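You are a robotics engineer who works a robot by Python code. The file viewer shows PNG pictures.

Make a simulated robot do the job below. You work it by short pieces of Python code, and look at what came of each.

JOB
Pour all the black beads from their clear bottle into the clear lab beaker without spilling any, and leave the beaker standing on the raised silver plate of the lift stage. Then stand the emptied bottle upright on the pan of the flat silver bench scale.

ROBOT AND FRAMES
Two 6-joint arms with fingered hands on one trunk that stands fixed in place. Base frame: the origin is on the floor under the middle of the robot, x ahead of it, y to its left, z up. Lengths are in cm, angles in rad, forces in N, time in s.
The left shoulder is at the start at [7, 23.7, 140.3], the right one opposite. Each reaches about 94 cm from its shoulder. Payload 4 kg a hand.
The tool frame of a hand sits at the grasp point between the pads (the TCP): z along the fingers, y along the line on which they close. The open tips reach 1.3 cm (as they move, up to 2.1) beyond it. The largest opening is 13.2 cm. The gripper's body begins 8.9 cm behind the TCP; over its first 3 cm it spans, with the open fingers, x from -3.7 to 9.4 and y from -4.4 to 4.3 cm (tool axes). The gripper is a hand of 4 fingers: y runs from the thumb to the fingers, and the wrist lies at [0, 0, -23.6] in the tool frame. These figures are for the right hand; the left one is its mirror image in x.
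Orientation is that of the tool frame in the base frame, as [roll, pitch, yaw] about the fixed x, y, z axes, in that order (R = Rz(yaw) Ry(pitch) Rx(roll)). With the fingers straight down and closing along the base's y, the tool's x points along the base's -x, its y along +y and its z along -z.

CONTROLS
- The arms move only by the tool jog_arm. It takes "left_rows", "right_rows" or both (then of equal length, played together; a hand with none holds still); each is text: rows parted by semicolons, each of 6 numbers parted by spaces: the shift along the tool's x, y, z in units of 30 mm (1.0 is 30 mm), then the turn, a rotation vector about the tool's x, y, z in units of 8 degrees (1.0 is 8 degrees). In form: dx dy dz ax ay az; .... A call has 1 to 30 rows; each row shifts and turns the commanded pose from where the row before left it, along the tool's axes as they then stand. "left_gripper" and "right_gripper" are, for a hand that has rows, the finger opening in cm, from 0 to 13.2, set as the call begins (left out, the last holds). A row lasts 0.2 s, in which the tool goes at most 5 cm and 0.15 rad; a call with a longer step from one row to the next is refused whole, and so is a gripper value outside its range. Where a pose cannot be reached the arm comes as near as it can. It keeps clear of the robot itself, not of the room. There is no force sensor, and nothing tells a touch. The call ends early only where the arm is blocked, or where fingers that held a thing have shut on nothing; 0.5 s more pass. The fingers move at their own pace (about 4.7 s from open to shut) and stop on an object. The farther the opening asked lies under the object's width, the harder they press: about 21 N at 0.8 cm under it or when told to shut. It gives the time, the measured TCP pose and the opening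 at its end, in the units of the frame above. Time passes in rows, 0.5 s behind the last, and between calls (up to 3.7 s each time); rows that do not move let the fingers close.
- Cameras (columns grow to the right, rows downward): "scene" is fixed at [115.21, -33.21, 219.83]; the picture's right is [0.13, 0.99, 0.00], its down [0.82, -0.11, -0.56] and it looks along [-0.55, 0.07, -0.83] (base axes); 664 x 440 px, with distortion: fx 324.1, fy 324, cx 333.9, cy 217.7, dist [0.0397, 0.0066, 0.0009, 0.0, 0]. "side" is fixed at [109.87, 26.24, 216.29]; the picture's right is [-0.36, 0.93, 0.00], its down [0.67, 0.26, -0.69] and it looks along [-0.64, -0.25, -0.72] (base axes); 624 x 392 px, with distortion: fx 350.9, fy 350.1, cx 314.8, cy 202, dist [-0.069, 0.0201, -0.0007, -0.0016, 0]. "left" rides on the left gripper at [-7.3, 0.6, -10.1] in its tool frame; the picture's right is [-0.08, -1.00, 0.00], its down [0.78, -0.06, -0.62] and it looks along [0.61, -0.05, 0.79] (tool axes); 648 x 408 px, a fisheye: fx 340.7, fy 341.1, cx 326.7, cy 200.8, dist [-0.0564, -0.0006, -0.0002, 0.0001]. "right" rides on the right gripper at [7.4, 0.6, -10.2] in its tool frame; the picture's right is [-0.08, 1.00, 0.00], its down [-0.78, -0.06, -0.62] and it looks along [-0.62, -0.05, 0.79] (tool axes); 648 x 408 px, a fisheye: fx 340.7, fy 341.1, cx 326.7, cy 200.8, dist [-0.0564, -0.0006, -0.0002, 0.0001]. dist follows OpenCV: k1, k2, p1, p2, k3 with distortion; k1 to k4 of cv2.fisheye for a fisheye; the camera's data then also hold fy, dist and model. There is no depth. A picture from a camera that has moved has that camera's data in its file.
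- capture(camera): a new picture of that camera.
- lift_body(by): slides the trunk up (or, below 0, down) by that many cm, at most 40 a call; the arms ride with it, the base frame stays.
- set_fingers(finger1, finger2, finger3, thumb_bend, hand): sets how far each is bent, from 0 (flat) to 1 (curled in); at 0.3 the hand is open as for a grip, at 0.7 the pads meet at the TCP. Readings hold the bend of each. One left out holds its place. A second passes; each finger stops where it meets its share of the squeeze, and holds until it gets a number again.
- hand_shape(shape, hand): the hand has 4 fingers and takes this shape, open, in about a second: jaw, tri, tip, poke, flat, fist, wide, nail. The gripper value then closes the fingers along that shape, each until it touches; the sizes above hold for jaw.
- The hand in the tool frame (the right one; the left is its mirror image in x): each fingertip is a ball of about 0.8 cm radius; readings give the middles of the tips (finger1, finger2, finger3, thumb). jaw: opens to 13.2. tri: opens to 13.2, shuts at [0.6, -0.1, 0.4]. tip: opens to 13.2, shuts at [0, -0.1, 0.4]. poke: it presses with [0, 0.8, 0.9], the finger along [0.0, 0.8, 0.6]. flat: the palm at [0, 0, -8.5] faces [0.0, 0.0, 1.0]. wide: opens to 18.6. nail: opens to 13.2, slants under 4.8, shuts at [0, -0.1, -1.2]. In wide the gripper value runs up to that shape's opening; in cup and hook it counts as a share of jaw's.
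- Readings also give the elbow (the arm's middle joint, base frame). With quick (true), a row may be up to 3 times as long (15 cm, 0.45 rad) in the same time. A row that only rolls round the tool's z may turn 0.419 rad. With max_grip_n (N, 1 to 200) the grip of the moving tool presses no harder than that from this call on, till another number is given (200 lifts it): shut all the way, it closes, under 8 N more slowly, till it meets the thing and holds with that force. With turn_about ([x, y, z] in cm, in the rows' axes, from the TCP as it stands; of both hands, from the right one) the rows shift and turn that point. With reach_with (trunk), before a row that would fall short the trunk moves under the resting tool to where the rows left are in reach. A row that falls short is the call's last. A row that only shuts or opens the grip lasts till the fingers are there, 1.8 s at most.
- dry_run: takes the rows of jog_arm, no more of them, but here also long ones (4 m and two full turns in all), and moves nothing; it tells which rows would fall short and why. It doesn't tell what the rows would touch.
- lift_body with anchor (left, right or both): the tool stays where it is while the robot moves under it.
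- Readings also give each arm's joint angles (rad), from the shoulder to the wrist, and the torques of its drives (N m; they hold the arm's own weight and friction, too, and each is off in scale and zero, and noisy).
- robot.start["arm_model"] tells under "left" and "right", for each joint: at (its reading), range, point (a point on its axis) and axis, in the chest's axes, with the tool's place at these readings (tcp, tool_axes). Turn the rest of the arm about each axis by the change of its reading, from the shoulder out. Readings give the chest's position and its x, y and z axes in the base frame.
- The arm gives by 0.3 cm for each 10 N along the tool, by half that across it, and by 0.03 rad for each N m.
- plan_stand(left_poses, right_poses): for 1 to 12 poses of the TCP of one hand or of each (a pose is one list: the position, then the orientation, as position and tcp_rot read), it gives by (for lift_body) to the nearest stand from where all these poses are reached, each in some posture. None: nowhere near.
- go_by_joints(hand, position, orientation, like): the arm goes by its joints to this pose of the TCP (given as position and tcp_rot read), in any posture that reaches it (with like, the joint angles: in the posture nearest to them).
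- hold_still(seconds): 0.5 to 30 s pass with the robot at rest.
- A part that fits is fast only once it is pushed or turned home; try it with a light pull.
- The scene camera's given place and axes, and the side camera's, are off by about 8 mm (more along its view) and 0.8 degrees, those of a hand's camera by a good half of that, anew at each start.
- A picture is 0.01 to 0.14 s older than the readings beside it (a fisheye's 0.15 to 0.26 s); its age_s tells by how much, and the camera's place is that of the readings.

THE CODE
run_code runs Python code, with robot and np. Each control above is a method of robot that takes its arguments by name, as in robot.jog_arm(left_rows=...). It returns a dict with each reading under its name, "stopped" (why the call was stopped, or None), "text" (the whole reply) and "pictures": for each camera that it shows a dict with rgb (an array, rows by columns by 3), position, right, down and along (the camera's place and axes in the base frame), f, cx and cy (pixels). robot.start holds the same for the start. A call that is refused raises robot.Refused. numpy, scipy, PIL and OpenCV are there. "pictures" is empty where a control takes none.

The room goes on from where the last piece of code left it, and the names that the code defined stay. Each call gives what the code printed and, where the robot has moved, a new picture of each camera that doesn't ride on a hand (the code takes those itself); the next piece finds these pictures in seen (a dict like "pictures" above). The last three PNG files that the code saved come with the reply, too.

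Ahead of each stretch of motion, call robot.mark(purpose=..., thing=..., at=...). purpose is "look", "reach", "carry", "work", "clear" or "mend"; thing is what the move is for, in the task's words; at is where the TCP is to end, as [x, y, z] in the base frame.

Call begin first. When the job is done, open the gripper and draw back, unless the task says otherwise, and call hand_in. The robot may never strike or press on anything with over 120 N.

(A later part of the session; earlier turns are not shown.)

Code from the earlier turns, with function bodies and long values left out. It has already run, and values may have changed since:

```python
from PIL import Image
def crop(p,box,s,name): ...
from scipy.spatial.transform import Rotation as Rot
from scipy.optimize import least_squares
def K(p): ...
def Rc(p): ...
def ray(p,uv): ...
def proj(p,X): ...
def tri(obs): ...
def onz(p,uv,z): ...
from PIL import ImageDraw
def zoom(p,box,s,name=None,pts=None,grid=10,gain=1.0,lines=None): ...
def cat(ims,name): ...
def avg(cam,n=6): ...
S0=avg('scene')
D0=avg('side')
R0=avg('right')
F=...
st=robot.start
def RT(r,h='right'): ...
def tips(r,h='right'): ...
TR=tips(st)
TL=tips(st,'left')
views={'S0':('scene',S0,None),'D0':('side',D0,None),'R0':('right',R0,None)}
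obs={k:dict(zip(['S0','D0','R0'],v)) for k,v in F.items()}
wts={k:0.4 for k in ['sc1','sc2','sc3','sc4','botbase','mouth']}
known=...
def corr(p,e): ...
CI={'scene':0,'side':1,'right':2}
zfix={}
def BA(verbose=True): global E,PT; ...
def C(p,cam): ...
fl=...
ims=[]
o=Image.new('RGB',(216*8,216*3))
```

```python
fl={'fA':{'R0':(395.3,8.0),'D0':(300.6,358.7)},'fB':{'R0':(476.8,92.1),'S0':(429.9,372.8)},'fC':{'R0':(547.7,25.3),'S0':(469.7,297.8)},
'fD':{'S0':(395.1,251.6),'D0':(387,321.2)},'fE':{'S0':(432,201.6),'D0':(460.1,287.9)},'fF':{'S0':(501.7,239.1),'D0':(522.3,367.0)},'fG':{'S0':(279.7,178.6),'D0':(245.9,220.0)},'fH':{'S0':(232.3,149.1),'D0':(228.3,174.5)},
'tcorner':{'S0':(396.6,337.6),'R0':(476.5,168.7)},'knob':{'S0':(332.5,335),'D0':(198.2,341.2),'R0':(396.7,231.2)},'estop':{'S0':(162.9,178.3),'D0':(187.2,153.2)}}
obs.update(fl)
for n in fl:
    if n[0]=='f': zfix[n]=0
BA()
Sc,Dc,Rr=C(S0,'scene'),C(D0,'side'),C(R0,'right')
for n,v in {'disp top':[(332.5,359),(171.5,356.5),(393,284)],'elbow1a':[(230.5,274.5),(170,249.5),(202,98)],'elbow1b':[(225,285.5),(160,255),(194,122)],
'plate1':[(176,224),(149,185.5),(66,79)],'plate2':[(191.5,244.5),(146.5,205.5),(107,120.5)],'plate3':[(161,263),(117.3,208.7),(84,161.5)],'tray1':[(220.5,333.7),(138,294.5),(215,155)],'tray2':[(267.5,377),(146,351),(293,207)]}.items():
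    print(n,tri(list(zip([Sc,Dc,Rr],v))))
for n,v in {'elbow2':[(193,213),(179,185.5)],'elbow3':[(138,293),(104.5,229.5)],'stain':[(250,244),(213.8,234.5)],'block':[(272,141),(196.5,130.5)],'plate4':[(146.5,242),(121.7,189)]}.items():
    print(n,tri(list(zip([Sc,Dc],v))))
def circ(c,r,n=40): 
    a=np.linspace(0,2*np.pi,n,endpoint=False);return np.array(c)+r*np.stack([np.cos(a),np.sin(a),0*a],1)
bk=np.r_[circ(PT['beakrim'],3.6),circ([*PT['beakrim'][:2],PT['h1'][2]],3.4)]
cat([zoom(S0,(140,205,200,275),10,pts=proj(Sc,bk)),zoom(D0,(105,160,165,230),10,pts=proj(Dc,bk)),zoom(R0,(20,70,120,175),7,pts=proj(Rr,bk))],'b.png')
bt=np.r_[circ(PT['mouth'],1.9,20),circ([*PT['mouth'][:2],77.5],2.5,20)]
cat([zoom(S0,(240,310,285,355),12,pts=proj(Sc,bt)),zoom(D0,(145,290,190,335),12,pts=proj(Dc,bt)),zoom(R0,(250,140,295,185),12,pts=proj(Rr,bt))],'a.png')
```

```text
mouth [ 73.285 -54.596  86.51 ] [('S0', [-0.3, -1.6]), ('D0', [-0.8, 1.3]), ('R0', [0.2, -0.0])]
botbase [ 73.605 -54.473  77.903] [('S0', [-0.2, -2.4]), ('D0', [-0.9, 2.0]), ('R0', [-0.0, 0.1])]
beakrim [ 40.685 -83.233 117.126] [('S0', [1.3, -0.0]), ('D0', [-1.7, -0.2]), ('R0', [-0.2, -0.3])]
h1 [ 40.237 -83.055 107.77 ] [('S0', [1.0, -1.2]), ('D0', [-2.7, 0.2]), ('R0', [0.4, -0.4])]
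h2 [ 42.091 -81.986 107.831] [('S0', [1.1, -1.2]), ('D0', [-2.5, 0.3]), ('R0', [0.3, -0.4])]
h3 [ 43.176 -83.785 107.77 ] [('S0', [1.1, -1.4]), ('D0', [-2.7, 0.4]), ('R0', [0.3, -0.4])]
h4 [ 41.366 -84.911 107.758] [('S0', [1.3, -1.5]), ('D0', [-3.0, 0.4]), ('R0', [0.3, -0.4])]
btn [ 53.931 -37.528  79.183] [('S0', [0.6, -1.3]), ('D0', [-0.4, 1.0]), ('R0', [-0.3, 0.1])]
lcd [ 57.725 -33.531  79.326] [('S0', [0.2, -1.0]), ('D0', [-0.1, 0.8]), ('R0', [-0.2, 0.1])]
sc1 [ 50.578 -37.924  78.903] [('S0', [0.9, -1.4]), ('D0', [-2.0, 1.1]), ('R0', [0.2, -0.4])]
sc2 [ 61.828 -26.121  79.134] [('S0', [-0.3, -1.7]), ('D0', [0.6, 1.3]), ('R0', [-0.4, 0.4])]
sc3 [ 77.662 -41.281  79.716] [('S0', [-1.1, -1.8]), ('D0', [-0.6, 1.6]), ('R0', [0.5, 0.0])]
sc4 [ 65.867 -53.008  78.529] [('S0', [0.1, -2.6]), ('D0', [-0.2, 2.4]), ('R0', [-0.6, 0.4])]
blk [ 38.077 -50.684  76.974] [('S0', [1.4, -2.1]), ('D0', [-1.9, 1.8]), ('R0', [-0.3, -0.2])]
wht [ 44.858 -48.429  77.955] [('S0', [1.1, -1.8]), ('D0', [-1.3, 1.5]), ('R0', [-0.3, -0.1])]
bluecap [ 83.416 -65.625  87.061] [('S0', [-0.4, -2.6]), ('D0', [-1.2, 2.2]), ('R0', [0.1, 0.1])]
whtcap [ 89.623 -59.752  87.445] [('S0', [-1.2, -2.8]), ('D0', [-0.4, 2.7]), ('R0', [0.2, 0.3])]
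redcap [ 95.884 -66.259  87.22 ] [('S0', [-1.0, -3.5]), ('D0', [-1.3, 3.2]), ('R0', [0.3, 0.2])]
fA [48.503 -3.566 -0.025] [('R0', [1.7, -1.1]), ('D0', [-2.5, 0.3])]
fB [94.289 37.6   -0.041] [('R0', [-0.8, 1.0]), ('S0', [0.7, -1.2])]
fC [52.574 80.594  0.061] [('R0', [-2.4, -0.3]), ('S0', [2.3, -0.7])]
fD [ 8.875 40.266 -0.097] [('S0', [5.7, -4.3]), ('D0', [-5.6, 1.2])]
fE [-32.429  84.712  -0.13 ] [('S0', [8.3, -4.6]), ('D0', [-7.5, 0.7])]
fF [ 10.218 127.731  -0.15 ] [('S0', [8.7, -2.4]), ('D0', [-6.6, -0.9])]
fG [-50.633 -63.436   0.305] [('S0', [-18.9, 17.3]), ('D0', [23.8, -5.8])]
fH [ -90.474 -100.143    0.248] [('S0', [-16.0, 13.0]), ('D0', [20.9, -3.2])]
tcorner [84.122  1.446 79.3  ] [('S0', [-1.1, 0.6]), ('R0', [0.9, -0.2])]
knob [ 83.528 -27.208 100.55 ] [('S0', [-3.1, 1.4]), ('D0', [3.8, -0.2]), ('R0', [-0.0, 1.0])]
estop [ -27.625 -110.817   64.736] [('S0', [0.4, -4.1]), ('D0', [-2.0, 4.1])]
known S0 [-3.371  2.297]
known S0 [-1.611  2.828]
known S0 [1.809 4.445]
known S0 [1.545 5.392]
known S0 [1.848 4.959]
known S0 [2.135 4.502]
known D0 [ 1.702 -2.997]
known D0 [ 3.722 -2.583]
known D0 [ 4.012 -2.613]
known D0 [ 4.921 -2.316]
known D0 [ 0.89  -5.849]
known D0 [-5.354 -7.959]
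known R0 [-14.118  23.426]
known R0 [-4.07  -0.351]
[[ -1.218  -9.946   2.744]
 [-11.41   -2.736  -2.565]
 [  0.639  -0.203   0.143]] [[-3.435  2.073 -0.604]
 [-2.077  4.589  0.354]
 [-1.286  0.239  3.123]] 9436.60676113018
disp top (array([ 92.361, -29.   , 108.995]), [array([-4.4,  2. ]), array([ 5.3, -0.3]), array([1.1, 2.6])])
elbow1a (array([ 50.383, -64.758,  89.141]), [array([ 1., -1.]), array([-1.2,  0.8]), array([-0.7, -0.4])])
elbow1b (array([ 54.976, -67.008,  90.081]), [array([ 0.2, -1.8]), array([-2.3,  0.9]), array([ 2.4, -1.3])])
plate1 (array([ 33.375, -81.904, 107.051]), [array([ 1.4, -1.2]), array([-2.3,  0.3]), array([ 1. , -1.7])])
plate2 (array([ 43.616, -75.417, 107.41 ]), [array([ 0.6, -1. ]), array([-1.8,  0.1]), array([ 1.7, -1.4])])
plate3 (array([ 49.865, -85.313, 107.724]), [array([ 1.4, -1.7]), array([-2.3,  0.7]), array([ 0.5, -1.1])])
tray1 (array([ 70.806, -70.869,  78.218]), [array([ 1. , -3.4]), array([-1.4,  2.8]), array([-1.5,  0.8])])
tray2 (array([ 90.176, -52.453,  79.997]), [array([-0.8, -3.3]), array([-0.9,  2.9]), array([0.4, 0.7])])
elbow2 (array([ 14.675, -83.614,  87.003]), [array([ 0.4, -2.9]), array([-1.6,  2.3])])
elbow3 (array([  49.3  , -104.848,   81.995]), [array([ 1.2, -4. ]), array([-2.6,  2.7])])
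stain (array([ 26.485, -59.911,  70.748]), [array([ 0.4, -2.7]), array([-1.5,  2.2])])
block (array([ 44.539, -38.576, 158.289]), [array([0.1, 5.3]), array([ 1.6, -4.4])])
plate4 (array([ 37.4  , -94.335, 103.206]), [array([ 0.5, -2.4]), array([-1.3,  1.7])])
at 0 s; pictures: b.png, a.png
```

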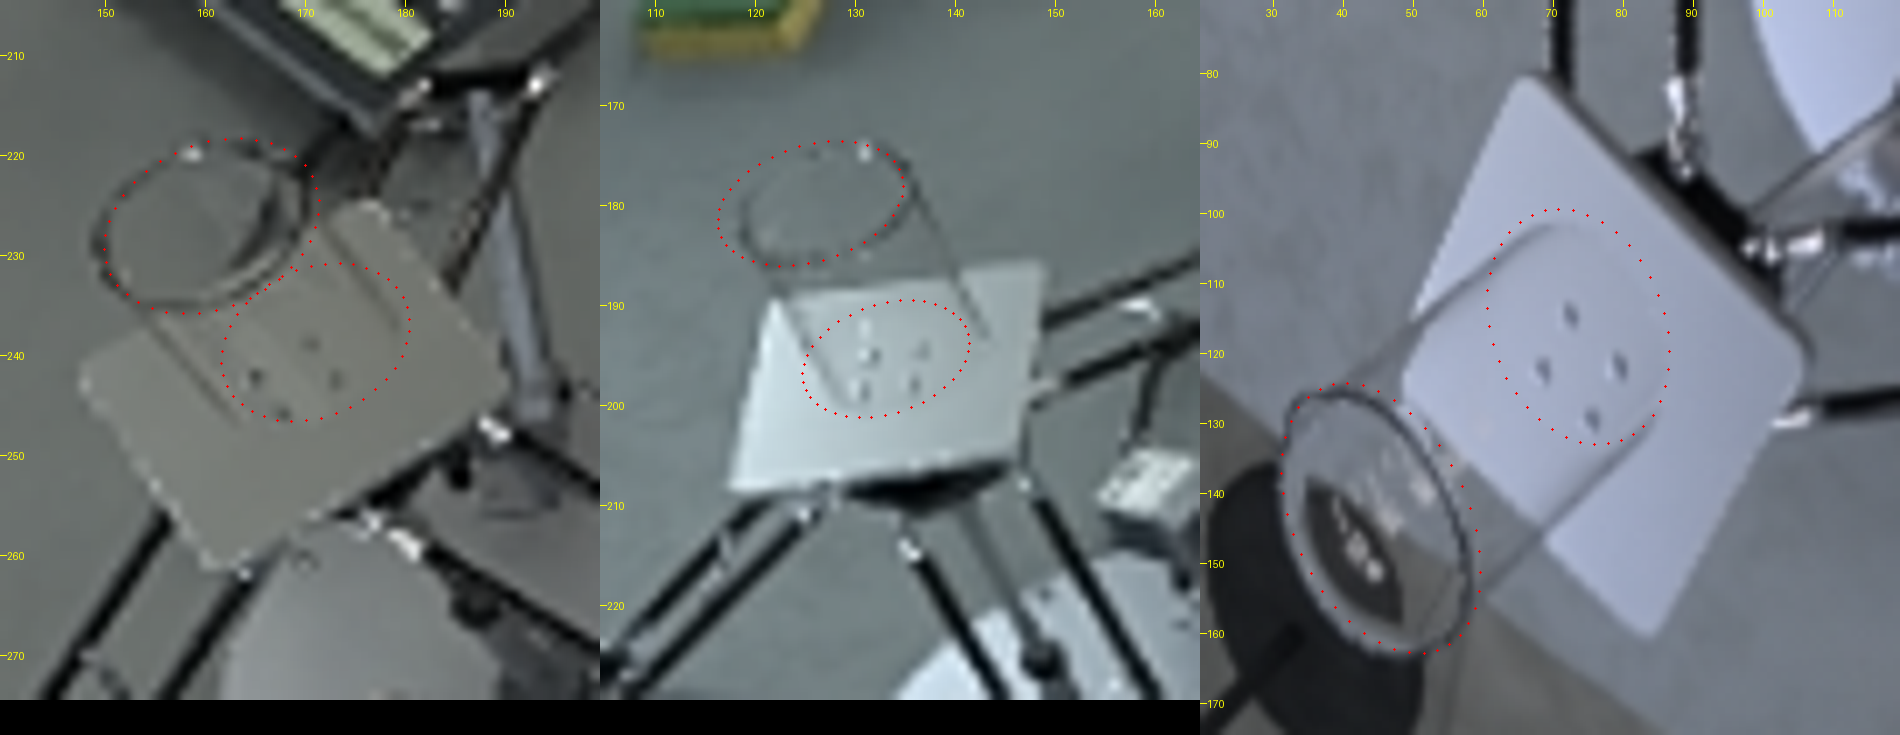

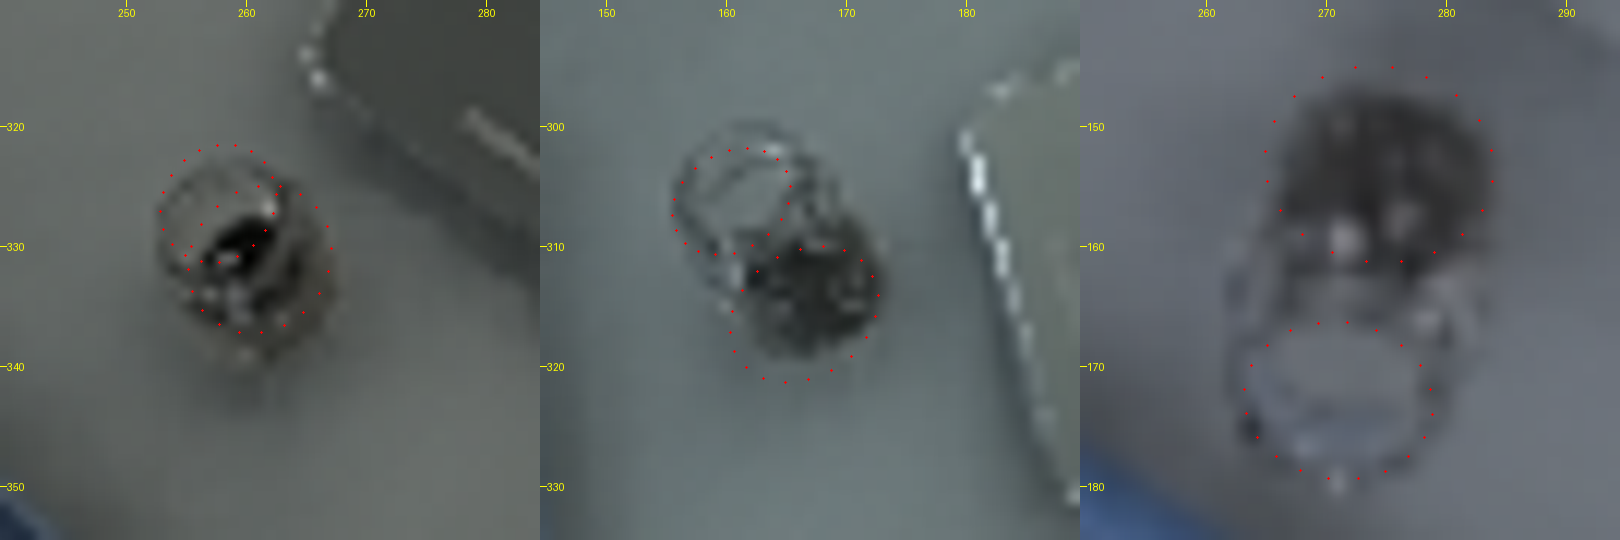

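```python
for n in ['fG','fH']: obs.pop(n)
BA()
Sc,Dc,Rr=C(S0,'scene'),C(D0,'side'),C(R0,'right')
for n in ['fG','fH']: print(onz(Sc,fl[n]['S0'],0),onz(Dc,fl[n]['D0'],0))
for n,v in {'disp top':[(332.5,359),(171.5,356.5),(393,284)],'elbow1a':[(230.5,274.5),(170,249.5),(202,98)],'elbow1b':[(225,285.5),(160,255),(194,122)],
'plate1':[(176,224),(149,185.5),(66,79)],'plate2':[(191.5,244.5),(146.5,205.5),(107,120.5)],'plate3':[(161,263),(117.3,208.7),(84,161.5)],'tray1':[(220.5,333.7),(138,294.5),(215,155)],'tray2':[(267.5,377),(146,351),(293,207)]}.items():
    print(n,tri(list(zip([Sc,Dc,Rr],v))))
for n,v in {'elbow2':[(193,213),(179,185.5)],'elbow3':[(138,293),(104.5,229.5)],'stain':[(250,244),(213.8,234.5)],'block':[(272,141),(196.5,130.5)],'plate4':[(146.5,242),(121.7,189)]}.items():
    print(n,tri(list(zip([Sc,Dc],v))))
bk=np.r_[circ(PT['beakrim'],3.4),circ([*PT['beakrim'][:2],PT['h1'][2]],3.2)]
cat([zoom(S0,(140,205,200,275),10,pts=proj(Sc,bk)),zoom(D0,(105,160,165,230),10,pts=proj(Dc,bk)),zoom(R0,(20,70,120,175),7,pts=proj(Rr,bk))],'b.png')
bt=np.r_[circ(PT['mouth'],1.9,20),circ([*PT['mouth'][:2],77.5],2.5,20)]
cat([zoom(S0,(240,310,285,355),12,pts=proj(Sc,bt)),zoom(D0,(145,290,190,335),12,pts=proj(Dc,bt)),zoom(R0,(250,140,295,185),12,pts=proj(Rr,bt))],'a.png')
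```

```text
mouth [ 72.455 -55.401  86.778] [('S0', [0.1, 0.2]), ('D0', [-0.4, -0.3]), ('R0', [0.2, -0.2])]
botbase [ 72.453 -55.475  78.374] [('S0', [-0.0, 0.1]), ('D0', [0.2, -0.0]), ('R0', [-0.1, 0.1])]
beakrim [ 41.727 -84.379 119.188] [('S0', [0.3, 0.4]), ('D0', [0.1, 0.1]), ('R0', [-0.4, 0.0])]
h1 [ 40.998 -84.296 110.06 ] [('S0', [-0.1, -0.1]), ('D0', [-0.1, -0.1]), ('R0', [0.1, -0.0])]
h2 [ 42.816 -83.197 109.993] [('S0', [0.0, -0.1]), ('D0', [-0.1, -0.0]), ('R0', [0.0, -0.0])]
h3 [ 43.972 -84.964 109.952] [('S0', [-0.1, -0.2]), ('D0', [-0.1, 0.1]), ('R0', [0.1, -0.0])]
h4 [ 42.2   -86.126 110.058] [('S0', [0.1, -0.2]), ('D0', [-0.3, 0.2]), ('R0', [0.1, -0.1])]
btn [ 52.162 -39.201  79.742] [('S0', [-0.0, 0.1]), ('D0', [0.2, -0.1]), ('R0', [-0.0, 0.0])]
lcd [ 55.824 -35.056  79.536] [('S0', [-0.1, 0.2]), ('D0', [0.0, -0.2]), ('R0', [0.1, -0.0])]
sc1 [ 48.81  -39.73   79.618] [('S0', [0.2, 0.1]), ('D0', [-1.3, -0.1]), ('R0', [0.5, -0.4])]
sc2 [ 59.664 -27.476  78.851] [('S0', [-0.3, -0.7]), ('D0', [0.2, 0.6]), ('R0', [-0.2, 0.2])]
sc3 [ 76.127 -42.099  79.405] [('S0', [-0.1, -0.1]), ('D0', [-0.8, 0.0]), ('R0', [0.5, -0.3])]
sc4 [ 64.666 -54.255  79.24 ] [('S0', [-0.1, -0.5]), ('D0', [1.0, 0.7]), ('R0', [-0.6, 0.4])]
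blk [ 36.799 -52.844  79.151] [('S0', [-0.1, -0.0]), ('D0', [0.1, 0.0]), ('R0', [0.0, 0.0])]
wht [ 43.467 -50.389  79.552] [('S0', [-0.1, 0.1]), ('D0', [0.2, -0.1]), ('R0', [-0.0, 0.1])]
bluecap [ 83.027 -66.055  87.435] [('S0', [-0.0, 0.1]), ('D0', [0.1, -0.1]), ('R0', [-0.0, 0.0])]
whtcap [ 89.074 -59.982  87.324] [('S0', [-0.1, -0.2]), ('D0', [0.0, 0.2]), ('R0', [-0.0, 0.0])]
redcap [ 95.541 -66.257  87.197] [('S0', [-0.0, 0.0]), ('D0', [0.0, -0.0]), ('R0', [0.0, -0.0])]
fA [43.996 -8.782 -0.   ] [('R0', [0.1, -0.1]), ('D0', [-0.1, 0.0])]
fB [86.083 33.95  -0.001] [('R0', [-0.2, 0.1]), ('S0', [0.2, -0.1])]
fC [43.807 76.063  0.002] [('R0', [0.2, -0.1]), ('S0', [-0.1, 0.2])]
fD [ 1.287 33.79  -0.009] [('S0', [0.4, -0.2]), ('D0', [-0.3, -0.1])]
fE [-41.543  76.306   0.001] [('S0', [-0.0, 0.3]), ('D0', [0.1, -0.2])]
fF [  0.786 118.706   0.007] [('S0', [-0.4, -0.2]), ('D0', [0.2, 0.2])]
tcorner [81.175  0.696 77.435] [('S0', [0.1, -0.1]), ('R0', [-0.1, 0.0])]
knob [ 82.295 -27.044  99.196] [('S0', [-0.1, -0.1]), ('D0', [0.0, 0.1]), ('R0', [0.0, 0.0])]
estop [ -13.902 -104.95    86.097] [('S0', [0.0, 0.1]), ('D0', [0.0, -0.1])]
known S0 [-0.065  0.067]
known S0 [0.313 0.096]
known S0 [-0.036 -0.387]
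known S0 [ 0.073 -0.081]
known S0 [0.06 0.01]
known S0 [0.026 0.084]
known D0 [ 0.15  -0.192]
known D0 [0.054 0.028]
known D0 [-0.1   -0.172]
known D0 [ 0.349 -0.051]
known D0 [-0.162 -0.361]
known D0 [-0.036  0.366]
known R0 [1.333 3.465]
known R0 [-0.757  0.473]
[[ 0.475 -0.904  1.574]
 [ 0.098  0.206 -1.104]
 [ 0.186  0.583 -0.554]] [[ 0.837  0.868 -0.158]
 [-0.127 -0.224 -0.387]
 [ 0.014  0.184  0.276]] 20.03852781298705
[-84.036 -50.989  -0.   ] [-41.06  -93.894   0.   ]
[-126.712  -93.787    0.   ] [ -83.611 -136.548    0.   ]
disp top (array([ 91.58 , -28.408, 106.971]), [array([-0.2, -0.4]), array([-0.2,  0.4]), array([0.1, 0. ])])
elbow1a (array([ 49.992, -66.129,  90.91 ]), [array([0.1, 0.7]), array([ 0.6, -0.6]), array([-0.6,  0.4])])
elbow1b (array([ 54.675, -68.276,  91.592]), [array([-0.7,  0.1]), array([-0.5, -0.4]), array([ 2.3, -0.9])])
plate1 (array([ 34.238, -83.278, 109.886]), [array([0. , 0.1]), array([-0. , -0.2]), array([ 0.1, -0.1])])
plate2 (array([ 44.163, -76.639, 109.377]), [array([-0.3, -0.1]), array([-0.3, -0.3]), array([ 1.4, -0.5])])
plate3 (array([ 50.841, -86.365, 109.799]), [array([-0.1, -0.4]), array([-0.1,  0.3]), array([0.1, 0. ])])
tray1 (array([ 70.257, -71.9  ,  79.533]), [array([ 0.1, -0.1]), array([1.1, 0.4]), array([-1.8,  1.1])])
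tray2 (array([ 89.042, -52.934,  79.497]), [array([ 0.3, -0.5]), array([-0.6,  0.3]), array([-0.1, -0.2])])
elbow2 (array([ 18.866, -82.993,  96.129]), [array([-0. , -0.1]), array([-0. ,  0.1])])
elbow3 (array([  52.932, -102.132,   91.198]), [array([0. , 0.1]), array([ 0. , -0.1])])
stain (array([ 28.027, -60.782,  78.148]), [array([0. , 0.2]), array([ 0.1, -0.2])])
block (array([ 41.713, -39.432, 155.259]), [array([0. , 0.1]), array([ 0. , -0.1])])
plate4 (array([ 40.982, -93.047, 109.924]), [array([-0.1, -0.5]), array([-0.2,  0.4])])
at 0 s; pictures: b.png, a.png
```

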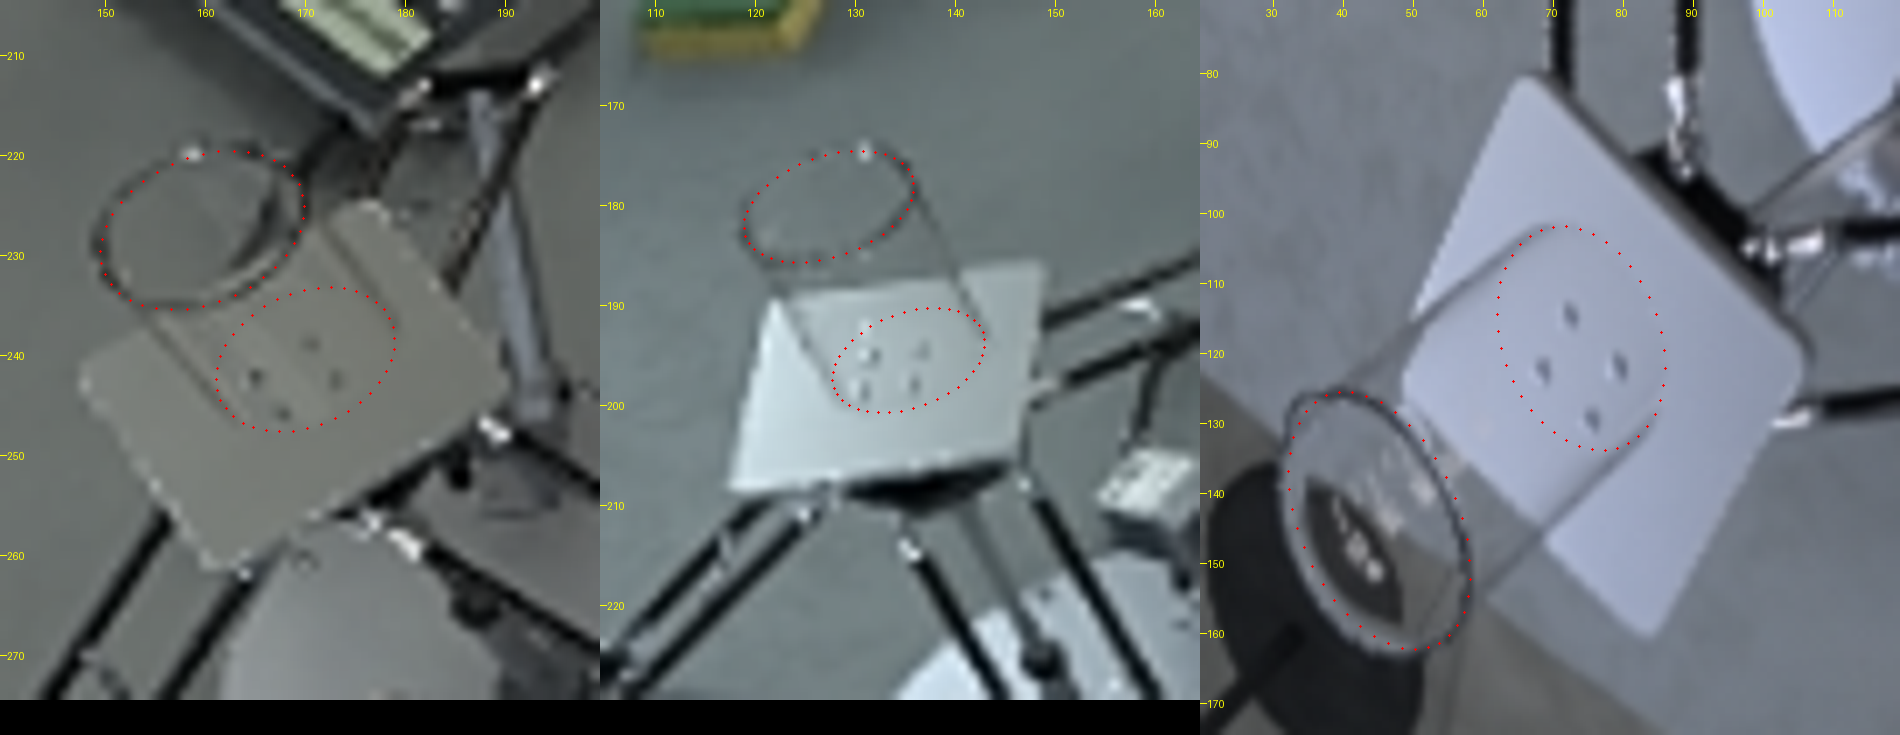

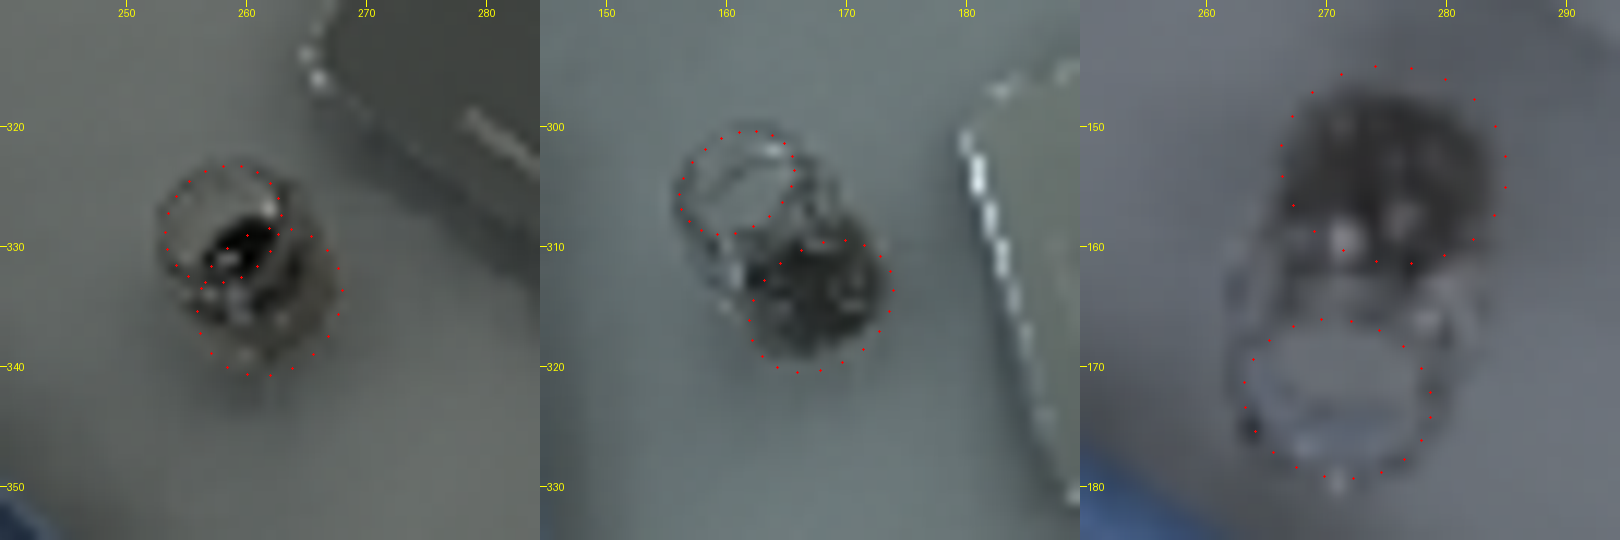

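```python
AM=st['arm_model']['right']
AX=np.array(AM['axis']);PN=np.array(AM['point']);Q0=np.array(AM['at']);RG=np.array(AM['range'])
T0=np.array(AM['tcp']);RA0=np.array(AM['tool_axes']).T
u_,s_,vt_=np.linalg.svd(RA0);RA0=u_@vt_
J=[0,1,3,4,5,6]
def rod(a,t):
    a=a/np.linalg.norm(a);Kk=np.array([[0,-a[2],a[1]],[a[2],0,-a[0]],[-a[1],a[0],0]]);return np.eye(3)+np.sin(t)*Kk+(1-np.cos(t))*Kk@Kk
def fk(q,zc):
    R=np.eye(3);t=np.array([0.04,0.01,zc]);pts=[];axs=[]
    for k,j in enumerate(J):
        pts.append(R@PN[j]+t);axs.append(R@AX[j])
        Rj=rod(AX[j],q[k]-Q0[j]); t=t+R@(PN[j]-Rj@PN[j]); R=R@Rj
    return R@RA0,R@T0+t,np.array(pts),np.array(axs)
def ik(R,p,q,zc,it=40):
    q=np.array(q,float)
    for i in range(it):
        Rq,pq,pts,axs=fk(q,zc)
        e=np.r_[p-pq,20*Rot.from_matrix(R@Rq.T).as_rotvec()]
        if np.linalg.norm(e)<1e-2:break
        Jm=np.r_[np.cross(axs,pq-pts).T,20*axs.T]
        dq=np.linalg.solve(Jm.T@Jm+0.3*np.eye(6),Jm.T@e); m=np.abs(dq).max()
        q+=dq*min(1,.4/m)
    return q,np.linalg.norm(e)
def margin(q): return np.min(np.r_[q-RG[J,0],RG[J,1]-q])
UP=np.array([0,0,1.])
def Rg(yaw,pitch,tilt=0,spin=0):
    y,p,t=np.radians([yaw,pitch,tilt]);h=np.array([np.cos(y),np.sin(y),0])
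    z=h*np.cos(p)-UP*np.sin(p);x=h*np.sin(p)+UP*np.cos(p)
    return rod(h,-t)@rod(UP,np.radians(spin))@np.stack([x,np.cross(z,x),z],1)
rng=np.random.default_rng(0)
def allik(R,p,zc,n=30):
    out=[]
    for i in range(n):
        q,e=ik(R,p,rng.uniform(RG[J,0],RG[J,1]),zc,60)
        q=(q+np.pi)%(2*np.pi)-np.pi
        if e<.05 and margin(q)>0 and not any(np.abs(q-o).max()<.05 for o in out): out.append(q)
    return sorted(out,key=lambda q:(round(q[1],1),q[4]))
B=np.array([72.45,-55.4,82.2]);BK=np.array([41.7,-84.4,119.2])
for zc in (130,120,105):
  for yaw in (0,-25,-50):
    print('grasp',zc,yaw)
    for q in allik(Rg(yaw,22),B,zc): print('   ',q,fk(q,zc)[2][2])
for zc in (130,120,105):
  for yaw in (-90,-110):
   for tilt in (0,90,140):
    R=Rg(yaw,22,tilt);a=R@np.array([np.cos(.384),0,-np.sin(.384)])
    p=BK+UP*3-a*4.7+(R[:,1]*7 if tilt==0 else 0)
    print('pour',zc,yaw,tilt)
    for q in allik(R,p,zc): print('   ',q,fk(q,zc)[2][2])
cat([zoom(S0,(250,105,300,155),10,gain=1.5),zoom(D0,(185,95,235,145),10,gain=1.5),zoom(S0,(590,70,660,140),8,gain=1.8)],'a.png')
```

```text
grasp 130 0
    [ 0.371  0.547  0.839  1.714 -0.368  0.264] [ 21.016 -42.305 102.633]
    [ 0.371  0.547  0.838 -1.426  0.369 -2.88 ] [ 21.025 -42.309 102.641]
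grasp 130 -25
    [ 0.325  0.412  1.027 -0.383 -0.299  2.411] [ 20.459 -38.001  99.901]
    [ 0.325  0.412  1.027  2.761  0.299 -0.732] [ 20.459 -38.005  99.903]
grasp 130 -50
    [ 0.488  0.25   0.865 -0.985 -0.7    2.994] [ 26.039 -32.542 100.82 ]
    [ 0.488  0.25   0.866  2.157  0.7   -0.149] [ 26.035 -32.541 100.817]
grasp 120 0
    [ 0.277  0.673  1.209  1.155 -0.432  1.014] [ 17.664 -46.015  93.93 ]
    [ 0.277  0.674  1.208 -1.985  0.432 -2.129] [ 17.668 -46.024  93.939]
grasp 120 -25
    [ 0.28   0.507  1.353 -0.102 -0.573  2.211] [ 18.655 -41.072  90.779]
grasp 120 -50
    [ 0.437  0.302  1.228 -0.695 -0.902  2.655] [ 24.328 -34.323  90.354]
    [ 0.437  0.302  1.228  2.447  0.902 -0.487] [ 24.333 -34.324  90.358]
grasp 105 0
    [ 0.319  0.867  1.493  0.943 -0.655  1.473] [ 17.258 -50.982  83.981]
    [ 0.32   0.867  1.492 -2.198  0.655 -1.669] [ 17.26  -50.989  83.991]
    [-0.941  2.275  1.492 -0.973 -0.509 -1.448] [ 27.593 -50.987 116.173]
    [-0.941  2.275  1.493  2.17   0.51   1.693] [ 27.595 -50.986 116.171]
grasp 105 -25
    [ 0.371  0.65   1.624  0.105 -0.92   2.121] [ 20.268 -45.351  79.571]
    [-0.967  2.492  1.624  0.034 -0.72  -1.967] [ 32.253 -45.365 118.674]
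grasp 105 -50
    [ 0.535  0.373  1.51  -0.486 -1.189  2.37 ] [ 26.717 -36.719  77.912]
    [ 0.535  0.373  1.51   2.656  1.19  -0.772] [ 26.725 -36.723  77.92 ]
pour 130 -90 0
pour 130 -90 90
    [ 0.168  1.22   1.501 -0.409 -1.885  1.419] [ 12.145 -57.32  118.397]
    [ 0.168  1.22   1.501  2.733  1.885 -1.723] [ 12.149 -57.32  118.399]
    [-0.566  1.922  1.501  0.553 -1.833  2.133] [ 16.243 -57.325 138.756]
    [-0.567  1.923  1.501 -2.588  1.833 -1.009] [ 16.262 -57.315 138.775]
pour 130 -90 140
    [ 0.023  1.274  1.523 -0.597 -1.767  0.666] [ 10.371 -57.938 119.616]
    [ 0.024  1.273  1.523  2.544  1.767 -2.477] [ 10.379 -57.933 119.603]
    [-0.597  1.868  1.523  0.184 -1.893  1.265] [ 15.479 -57.939 136.952]
pour 130 -110 0
pour 130 -110 90
    [ 0.63   0.893  1.125 -0.969 -1.923  1.23 ] [ 22.789 -51.572 113.704]
    [ 0.631  0.892  1.126  2.172  1.923 -1.912] [ 22.797 -51.569 113.707]
    [-0.967  2.249  1.126  1.175 -1.816  2.224] [ 27.287 -51.578 140.23 ]
    [-0.968  2.25   1.125 -1.966  1.816 -0.918] [ 27.301 -51.568 140.228]
pour 130 -110 140
    [ 0.514  0.915  1.178 -1.136 -1.76   0.405] [ 20.474 -52.077 112.543]
    [ 0.515  0.915  1.178  2.005  1.76  -2.737] [ 20.484 -52.072 112.543]
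    [-0.998  2.226  1.179  0.865 -1.903  1.397] [ 27.05  -52.082 139.261]
    [-0.998  2.227  1.178 -2.276  1.903 -1.745] [ 27.065 -52.071 139.261]
pour 120 -90 0
pour 120 -90 90
    [ 0.361  1.278  1.524 -0.428 -1.887  1.204] [ 13.583 -57.981 111.454]
    [ 0.362  1.278  1.525  2.713  1.887 -1.938] [ 13.589 -57.98  111.452]
    [-0.25   1.863  1.525  0.385 -1.9    1.82 ] [ 12.58  -57.986 129.271]
    [-0.251  1.865  1.524 -2.755  1.899 -1.32 ] [ 12.603 -57.972 129.309]
pour 120 -90 140
    [ 0.044  1.502  1.572 -0.379 -1.802  0.617] [ 10.233 -59.423 117.707]
    [ 0.047  1.5    1.572  2.759  1.801 -2.528] [ 10.244 -59.416 117.627]
    [-0.099  1.64   1.572 -0.206 -1.844  0.759] [ 10.355 -59.422 122.182]
pour 120 -110 0
pour 120 -110 90
    [ 0.818  0.912  1.153 -1.08  -1.876  1.022] [ 25.151 -52.013 107.317]
    [ 0.818  0.912  1.153  2.061  1.876 -2.12 ] [ 25.158 -52.01  107.319]
    [-0.724  2.229  1.154  1.022 -1.907  2.032] [ 23.867 -52.018 134.391]
    [-0.725  2.23   1.153 -2.119  1.907 -1.11 ] [ 23.882 -52.007 134.396]
pour 120 -110 140
    [ 0.672  0.962  1.235 -1.168 -1.697  0.21 ] [ 22.207 -53.07  105.934]
    [ 0.672  0.962  1.235  1.973  1.697 -2.932] [ 22.216 -53.066 105.934]
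    [-0.717  2.179  1.235  0.659 -1.959  1.166] [ 22.822 -53.075 133.422]
    [-0.718  2.18   1.235 -2.482  1.958 -1.976] [ 22.837 -53.064 133.428]
pour 105 -90 0
pour 105 -90 90
    [ 0.963  1.054  1.402 -0.818 -1.672  0.698] [ 23.345 -54.816  97.471]
    [ 0.963  1.053  1.402  2.324  1.672 -2.444] [ 23.351 -54.813  97.474]
    [-0.131  2.088  1.402  0.541 -1.808  1.618] [ 12.403 -54.824 122.187]
    [-0.131  2.089  1.402 -2.6    1.808 -1.523] [ 12.418 -54.81  122.208]
pour 105 -90 140
    [ 0.746  1.2    1.492 -0.757 -1.495  0.01 ] [ 18.118 -57.07   97.608]
    [-0.03   1.942  1.492  0.076 -1.744  0.684] [ 10.509 -57.075 117.91 ]
pour 105 -110 0
    [ 1.019  1.101  1.472 -0.529 -1.992  2.226] [ 22.467 -55.623  99.186]
    [ 1.02   1.101  1.472  2.612  1.992 -0.916] [ 22.47  -55.622  99.191]
    [ 0.059  2.041  1.472 -2.308  1.85  -0.001] [  9.16  -55.618 121.423]
pour 105 -110 90
    [ 1.265  0.82   1.003 -1.369 -1.683  0.798] [ 31.265 -49.871 100.646]
    [ 1.265  0.82   1.003  1.772  1.683 -2.344] [ 31.271 -49.867 100.651]
    [-0.552  2.322  1.003  0.935 -1.893  1.708] [ 22.476 -49.876 124.215]
    [-0.552  2.322  1.003 -2.206  1.893 -1.434] [ 22.487 -49.867 124.218]
pour 105 -110 140
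    [ 1.095  0.889  1.142 -1.366 -1.471 -0.029] [ 28.524 -51.49   97.465]
    [-0.489  2.253  1.142  0.551 -1.881  0.854] [ 20.367 -51.494 123.508]
    [-0.489  2.253  1.142 -2.59   1.88  -2.287] [ 20.379 -51.484 123.515]
at 0 s; pictures: a.png
```

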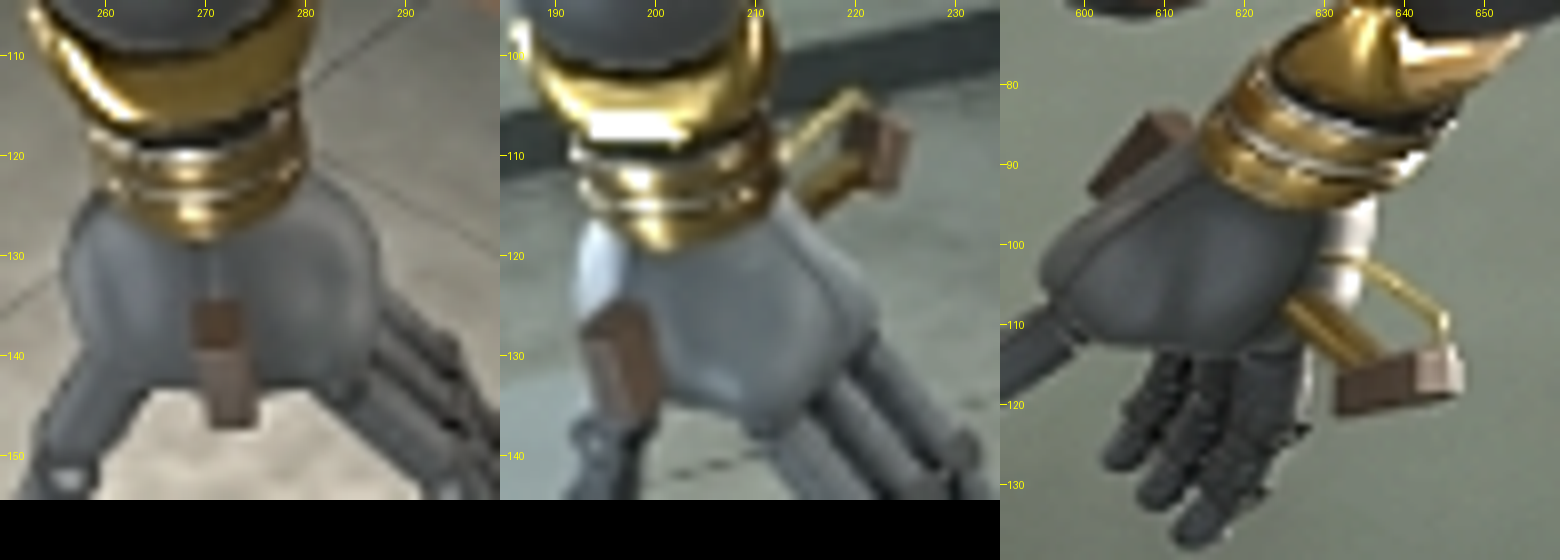

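```python
PIT=20
def atool(p=None):
    p=np.radians(PIT if p is None else p);return np.array([np.cos(p),0,-np.sin(p)])
def pourpose0(yaw,tilt,spin):
    R=Rg(yaw,PIT,tilt,spin);a=R@atool();d=np.array([-np.sin(np.radians(yaw)),np.cos(np.radians(yaw)),0])
    t=np.radians(tilt);dn=d*np.cos(t)-UP*np.sin(t)
    lip=BK-d*np.interp(tilt,[0,45,80,150],[5,2,.8,1.3])+UP*np.interp(tilt,[0,45,90,150],[4,3.5,1.3,0])
    return R,lip-dn*1.95-a*4.6
for zc in (105,133,145):
  for yaw in (-55,-65,-75,-85):
    for spin in (-15,0,15):
      q=np.array([.3,1,1.5,-.4,-1.7,1.5]);o=[]
      for tilt in (150,120,90,60,30):
        q,e=ik(*pourpose0(yaw,tilt,spin),q,zc); o.append(f'{q[1]:.2f}/{q[4]:.2f}/{q[5]:.1f}' if e<.05 else '   ---   ')
      print(zc,yaw,spin,o)
```

```text
105 -55 -15 ['   ---   ', '   ---   ', '   ---   ', '   ---   ', '   ---   ']
105 -55 0 ['   ---   ', '   ---   ', '   ---   ', '   ---   ', '   ---   ']
105 -55 15 ['   ---   ', '   ---   ', '   ---   ', '   ---   ', '   ---   ']
105 -65 -15 ['   ---   ', '   ---   ', '   ---   ', '   ---   ', '   ---   ']
105 -65 0 ['   ---   ', '   ---   ', '   ---   ', '   ---   ', '   ---   ']
105 -65 15 ['   ---   ', '   ---   ', '   ---   ', '   ---   ', '   ---   ']
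105 -75 -15 ['   ---   ', '   ---   ', '   ---   ', '   ---   ', '   ---   ']
105 -75 0 ['   ---   ', '   ---   ', '   ---   ', '   ---   ', '   ---   ']
105 -75 15 ['1.27/-1.53/-0.2', '1.20/-1.64/0.1', '1.25/-1.76/0.5', '   ---   ', '   ---   ']
105 -85 -15 ['   ---   ', '   ---   ', '1.53/-1.72/1.2', '1.24/-1.73/1.4', '1.22/-1.83/1.8']
105 -85 0 ['   ---   ', '1.31/-1.62/0.4', '1.24/-1.71/0.8', '1.27/-1.80/1.2', '   ---   ']
105 -85 15 ['1.05/-1.51/-0.3', '1.01/-1.63/0.1', '1.06/-1.77/0.5', '1.21/-1.87/1.0', '   ---   ']
133 -55 -15 ['   ---   ', '   ---   ', '   ---   ', '   ---   ', '   ---   ']
133 -55 0 ['   ---   ', '   ---   ', '   ---   ', '   ---   ', '   ---   ']
133 -55 15 ['   ---   ', '   ---   ', '   ---   ', '   ---   ', '   ---   ']
133 -65 -15 ['   ---   ', '   ---   ', '   ---   ', '   ---   ', '   ---   ']
133 -65 0 ['   ---   ', '   ---   ', '   ---   ', '   ---   ', '   ---   ']
133 -65 15 ['   ---   ', '   ---   ', '   ---   ', '   ---   ', '   ---   ']
133 -75 -15 ['   ---   ', '   ---   ', '   ---   ', '   ---   ', '   ---   ']
133 -75 0 ['   ---   ', '   ---   ', '   ---   ', '   ---   ', '   ---   ']
133 -75 15 ['1.34/-1.72/0.6', '   ---   ', '   ---   ', '   ---   ', '   ---   ']
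133 -85 -15 ['   ---   ', '1.44/-1.78/1.4', '1.27/-1.81/1.7', '1.33/-1.88/2.2', '   ---   ']
133 -85 0 ['1.34/-1.70/0.7', '1.38/-1.81/1.2', '   ---   ', '   ---   ', '   ---   ']
133 -85 15 ['1.08/-1.72/0.3', '1.23/-1.86/0.9', '   ---   ', '   ---   ', '   ---   ']
145 -55 -15 ['1.42/-1.38/1.7', '1.35/-1.41/2.0', '1.41/-1.45/2.4', '   ---   ', '   ---   ']
145 -55 0 ['   ---   ', '   ---   ', '   ---   ', '   ---   ', '   ---   ']
145 -55 15 ['1.42/-1.47/1.1', '   ---   ', '   ---   ', '   ---   ', '   ---   ']
145 -65 -15 ['1.29/-1.36/1.4', '1.21/-1.43/1.8', '1.20/-1.50/2.1', '1.39/-1.54/2.7', '   ---   ']
145 -65 0 ['1.27/-1.43/1.1', '1.42/-1.53/1.7', '   ---   ', '   ---   ', '   ---   ']
145 -65 15 ['1.15/-1.50/0.8', '   ---   ', '   ---   ', '   ---   ', '   ---   ']
145 -75 -15 ['1.16/-1.38/1.2', '1.08/-1.49/1.6', '1.05/-1.57/1.9', '1.15/-1.64/2.4', '1.44/-1.59/3.1']
145 -75 0 ['1.09/-1.47/0.9', '1.16/-1.58/1.4', '1.30/-1.62/1.9', '   ---   ', '   ---   ']
145 -75 15 ['0.99/-1.56/0.6', '1.18/-1.66/1.1', '   ---   ', '   ---   ', '   ---   ']
145 -85 -15 ['1.03/-1.43/1.0', '0.96/-1.55/1.4', '0.93/-1.64/1.8', '0.99/-1.73/2.2', '1.15/-1.74/2.8']
145 -85 0 ['0.96/-1.52/0.7', '1.00/-1.64/1.2', '1.08/-1.71/1.7', '1.30/-1.70/2.4', '   ---   ']
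145 -85 15 ['0.87/-1.62/0.5', '1.00/-1.74/1.0', '1.25/-1.74/1.7', '   ---   ', '   ---   ']
at 0 s; pictures: none, as the robot has not moved
```

```python
Rs,ts=RT(st)
for a,b in [((275.3,147.3),(197.3,137.3)),((273.7,139.4),(194.5,128.3)),((273.6,134.4),(198.5,125))]:
    X,e=tri([(Sc,a),(Dc,b)]);print((X-ts)@Rs,e)
def onplane(p,uv,n,x0):
    d=ray(p,uv);return p['position']+d*((x0-p['position'])@n)/(d@n)
for uv,x in [((135,251),1.2),((139,195),1.05),((547.5,170),3.45),((526,118),3.3)]:
    print((onplane(Rr,uv,Rs[:,0],ts+Rs[:,0]*x)-ts)@Rs)
PIT=17;YG=-8
Rgr=Rg(YG,PIT)
G=np.array([72.45,-55.4,82.0])-Rgr[:,2]*1.0
PRE=G-Rgr[:,2]*7+UP*2.5
DZ=18
qg,e=ik(Rgr,G,[.3,.6,1.2,.8,-.4,1.4],140.23-DZ);print(qg,e)
qp,e=ik(Rgr,PRE+UP*DZ,qg,140.23);print(qp,e,PRE+UP*DZ)
qs=Q0[J]
for s in np.linspace(0,1,11):
    R,p,pts,_=fk(qs+(qp-qs)*s,140.23);print(round(s,1),p,pts[2],pts[4],R[:,2],np.linalg.norm(np.cross(p-ts,(PRE+UP*DZ-ts)/np.linalg.norm(PRE+UP*DZ-ts))))
```

```text
[ -6.195   0.791 -10.468] [array([0. , 0.3]), array([ 0.1, -0.3])]
[ -6.34    0.765 -13.694] [array([-0. , -0.1]), array([-0. ,  0.1])]
[ -4.35    0.811 -13.675] [array([0. , 0.1]), array([ 0. , -0.1])]
[ 1.2   -5.568 -4.885]
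[ 1.05  -7.004 -1.754]
[ 3.45   5.499 -5.35 ]
[ 3.3    6.714 -2.184]
[ 0.207  0.606  1.239  0.789 -0.234  1.366] 0.005361417489761336
[-0.069  0.814  1.603  0.253 -0.297  2.158] 2.510398998014034e-05 [ 64.874 -54.335 104.839]
0.0 [ 36.66 -39.62 143.32] [  3.18 -47.21 167.19] [ 36.64 -39.63 166.95] [ 0.001  0.    -1.   ] 0.08204357733276464
0.1 [ 41.673 -36.364 141.835] [  4.972 -51.24  163.276] [ 38.354 -43.368 164.157] [ 0.141  0.296 -0.945] 5.31488267652214
0.2 [ 46.523 -33.947 141.877] [  6.618 -54.556 158.696] [ 40.005 -46.879 160.549] [ 0.276  0.547 -0.79 ] 10.270640160134114
0.3 [ 51.249 -33.159 142.752] [  8.037 -57.072 153.574] [ 41.513 -50.017 156.146] [ 0.412  0.713 -0.567] 14.42149494525885
0.4 [ 55.815 -34.409 143.484] [  9.164 -58.723 148.05 ] [ 42.799 -52.64  151.006] [ 0.551  0.771 -0.318] 17.58900194034236
0.5 [ 60.062 -37.625 143.012] [  9.95  -59.465 142.28 ] [ 43.787 -54.614 145.217] [ 0.689  0.719 -0.093] 19.637596275658847
0.6 [ 63.706 -42.26  140.415] [ 10.366 -59.28  136.429] [ 44.41  -55.815 138.902] [0.817 0.573 0.064] 20.29964457191256
0.7 [ 66.369 -47.383 135.119] [ 10.402 -58.173 130.663] [ 44.615 -56.139 132.211] [0.921 0.37  0.123] 19.11889686907347
0.8 [ 67.649 -51.842 127.039] [ 10.067 -56.171 125.148] [ 44.368 -55.507 125.321] [0.985 0.155 0.072] 15.56026179063453
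0.9 [ 67.211 -54.477 116.63 ] [  9.391 -53.328 120.042] [ 43.657 -53.864 118.428] [ 0.997 -0.026 -0.076] 9.216007919650748
1.0 [ 64.874 -54.335 104.839] [  8.423 -49.716 115.488] [ 42.494 -51.189 111.74 ] [ 0.947 -0.133 -0.292] 9.594746384494436e-06
at 0 s; pictures: none, as the robot has not moved
```

```python
DZ=20
G=np.array([72.45,-55.4,82.0])-Rgr[:,2]*0.6
PRE=G-Rgr[:,2]*7+UP*2.5
qg,e=ik(Rgr,G,qg,140.23-DZ);print(qg,e,fk(qg,140.23-DZ)[2])
qp,e=ik(Rgr,PRE+UP*DZ,qg,140.23);print(qp,e)
def show(r):
    for k in ['stopped','time_s','right_position','right_tcp_rot','right_gripper_width','right_bend','right_fingertips','right_joint angles','right_joint torques','right_elbow','chest position']: print(k,r.get(k))
robot.mark(purpose='reach',thing='clear bottle of black beads',at=G.tolist())
r=robot.go_by_joints(hand='right',position=(PRE+UP*DZ).tolist(),orientation=Rot.from_matrix(Rgr).as_euler('xyz').tolist(),like=np.insert(qp,2,0).tolist())
print(r['text'])
r1=r;R1=avg('right')
zoom(R1,(0,0,648,408),3,'a.png',grid=20,gain=1.2,pts=proj(C(R1,'right'),np.array([PT[n] for n in ['mouth','botbase','bluecap','whtcap','redcap','knob']])))
```

```text
[ 0.213  0.625  1.278  0.716 -0.273  1.459] 0.001700713634631432 [[  7.01  -16.37  120.26 ]
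 [  7.01  -23.67  120.26 ]
 [ 16.207 -44.647  92.522]
 [ 26.617 -48.249  89.675]
 [ 49.504 -52.168  89.083]
 [ 54.712 -52.911  87.477]]
[-0.061  0.846  1.633  0.271 -0.333  2.174] 4.9486013316263484e-05
time_s: 5.2
left_position: [42.47, 60.18, 148.35]
left_tcp_rot: [3.141, 0.0, -3.141]
left_gripper_width: 13.17
left_shape: jaw
left_bend: [0.3, 0.3, 0.3, 0.3]
left_fingertips: [[-2.3, 7.35, 0.53], [-0.03, 7.42, 0.55], [2.3, 7.37, 0.51], [-0.03, -7.63, 0.38]]
left_joint angles: [-0.016, 2.293, 0.0, 1.278, -0.866, 1.749, -1.792]
left_joint torques: [9.41, 16.39, -1.07, -3.75, -0.1, -0.09, 0.12]
left_elbow: [10.64, 50.45, 164.11]
right_position: [65.28, -54.3, 106.72]
right_tcp_rot: [3.123, -1.277, -0.12]
right_gripper_width: 13.21
right_shape: jaw
right_bend: [0.3, 0.3, 0.3, 0.3]
right_fingertips: [[2.27, 7.38, 0.52], [0.01, 7.33, 0.46], [-2.26, 7.45, 0.52], [-0.13, -7.51, 0.38]]
right_joint angles: [-0.061, 0.846, 0.0, 1.634, 0.271, -0.33, 2.169]
right_joint torques: [7.67, 14.27, -0.17, 6.29, -0.07, 0.84, -0.09]
right_elbow: [8.48, -50.62, 116.36]
trunk travel left (down, up): [-88.5, 5.5]
chest position: [0.04, -0.0, 140.23]
chest axes: [[1.0, 0.0003, -0.0003], [-0.0003, 1.0, 0.0], [0.0003, 0.0, 1.0]]
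right 3.4886580404939203
at 5 s; pictures: scene, side, a.png
```

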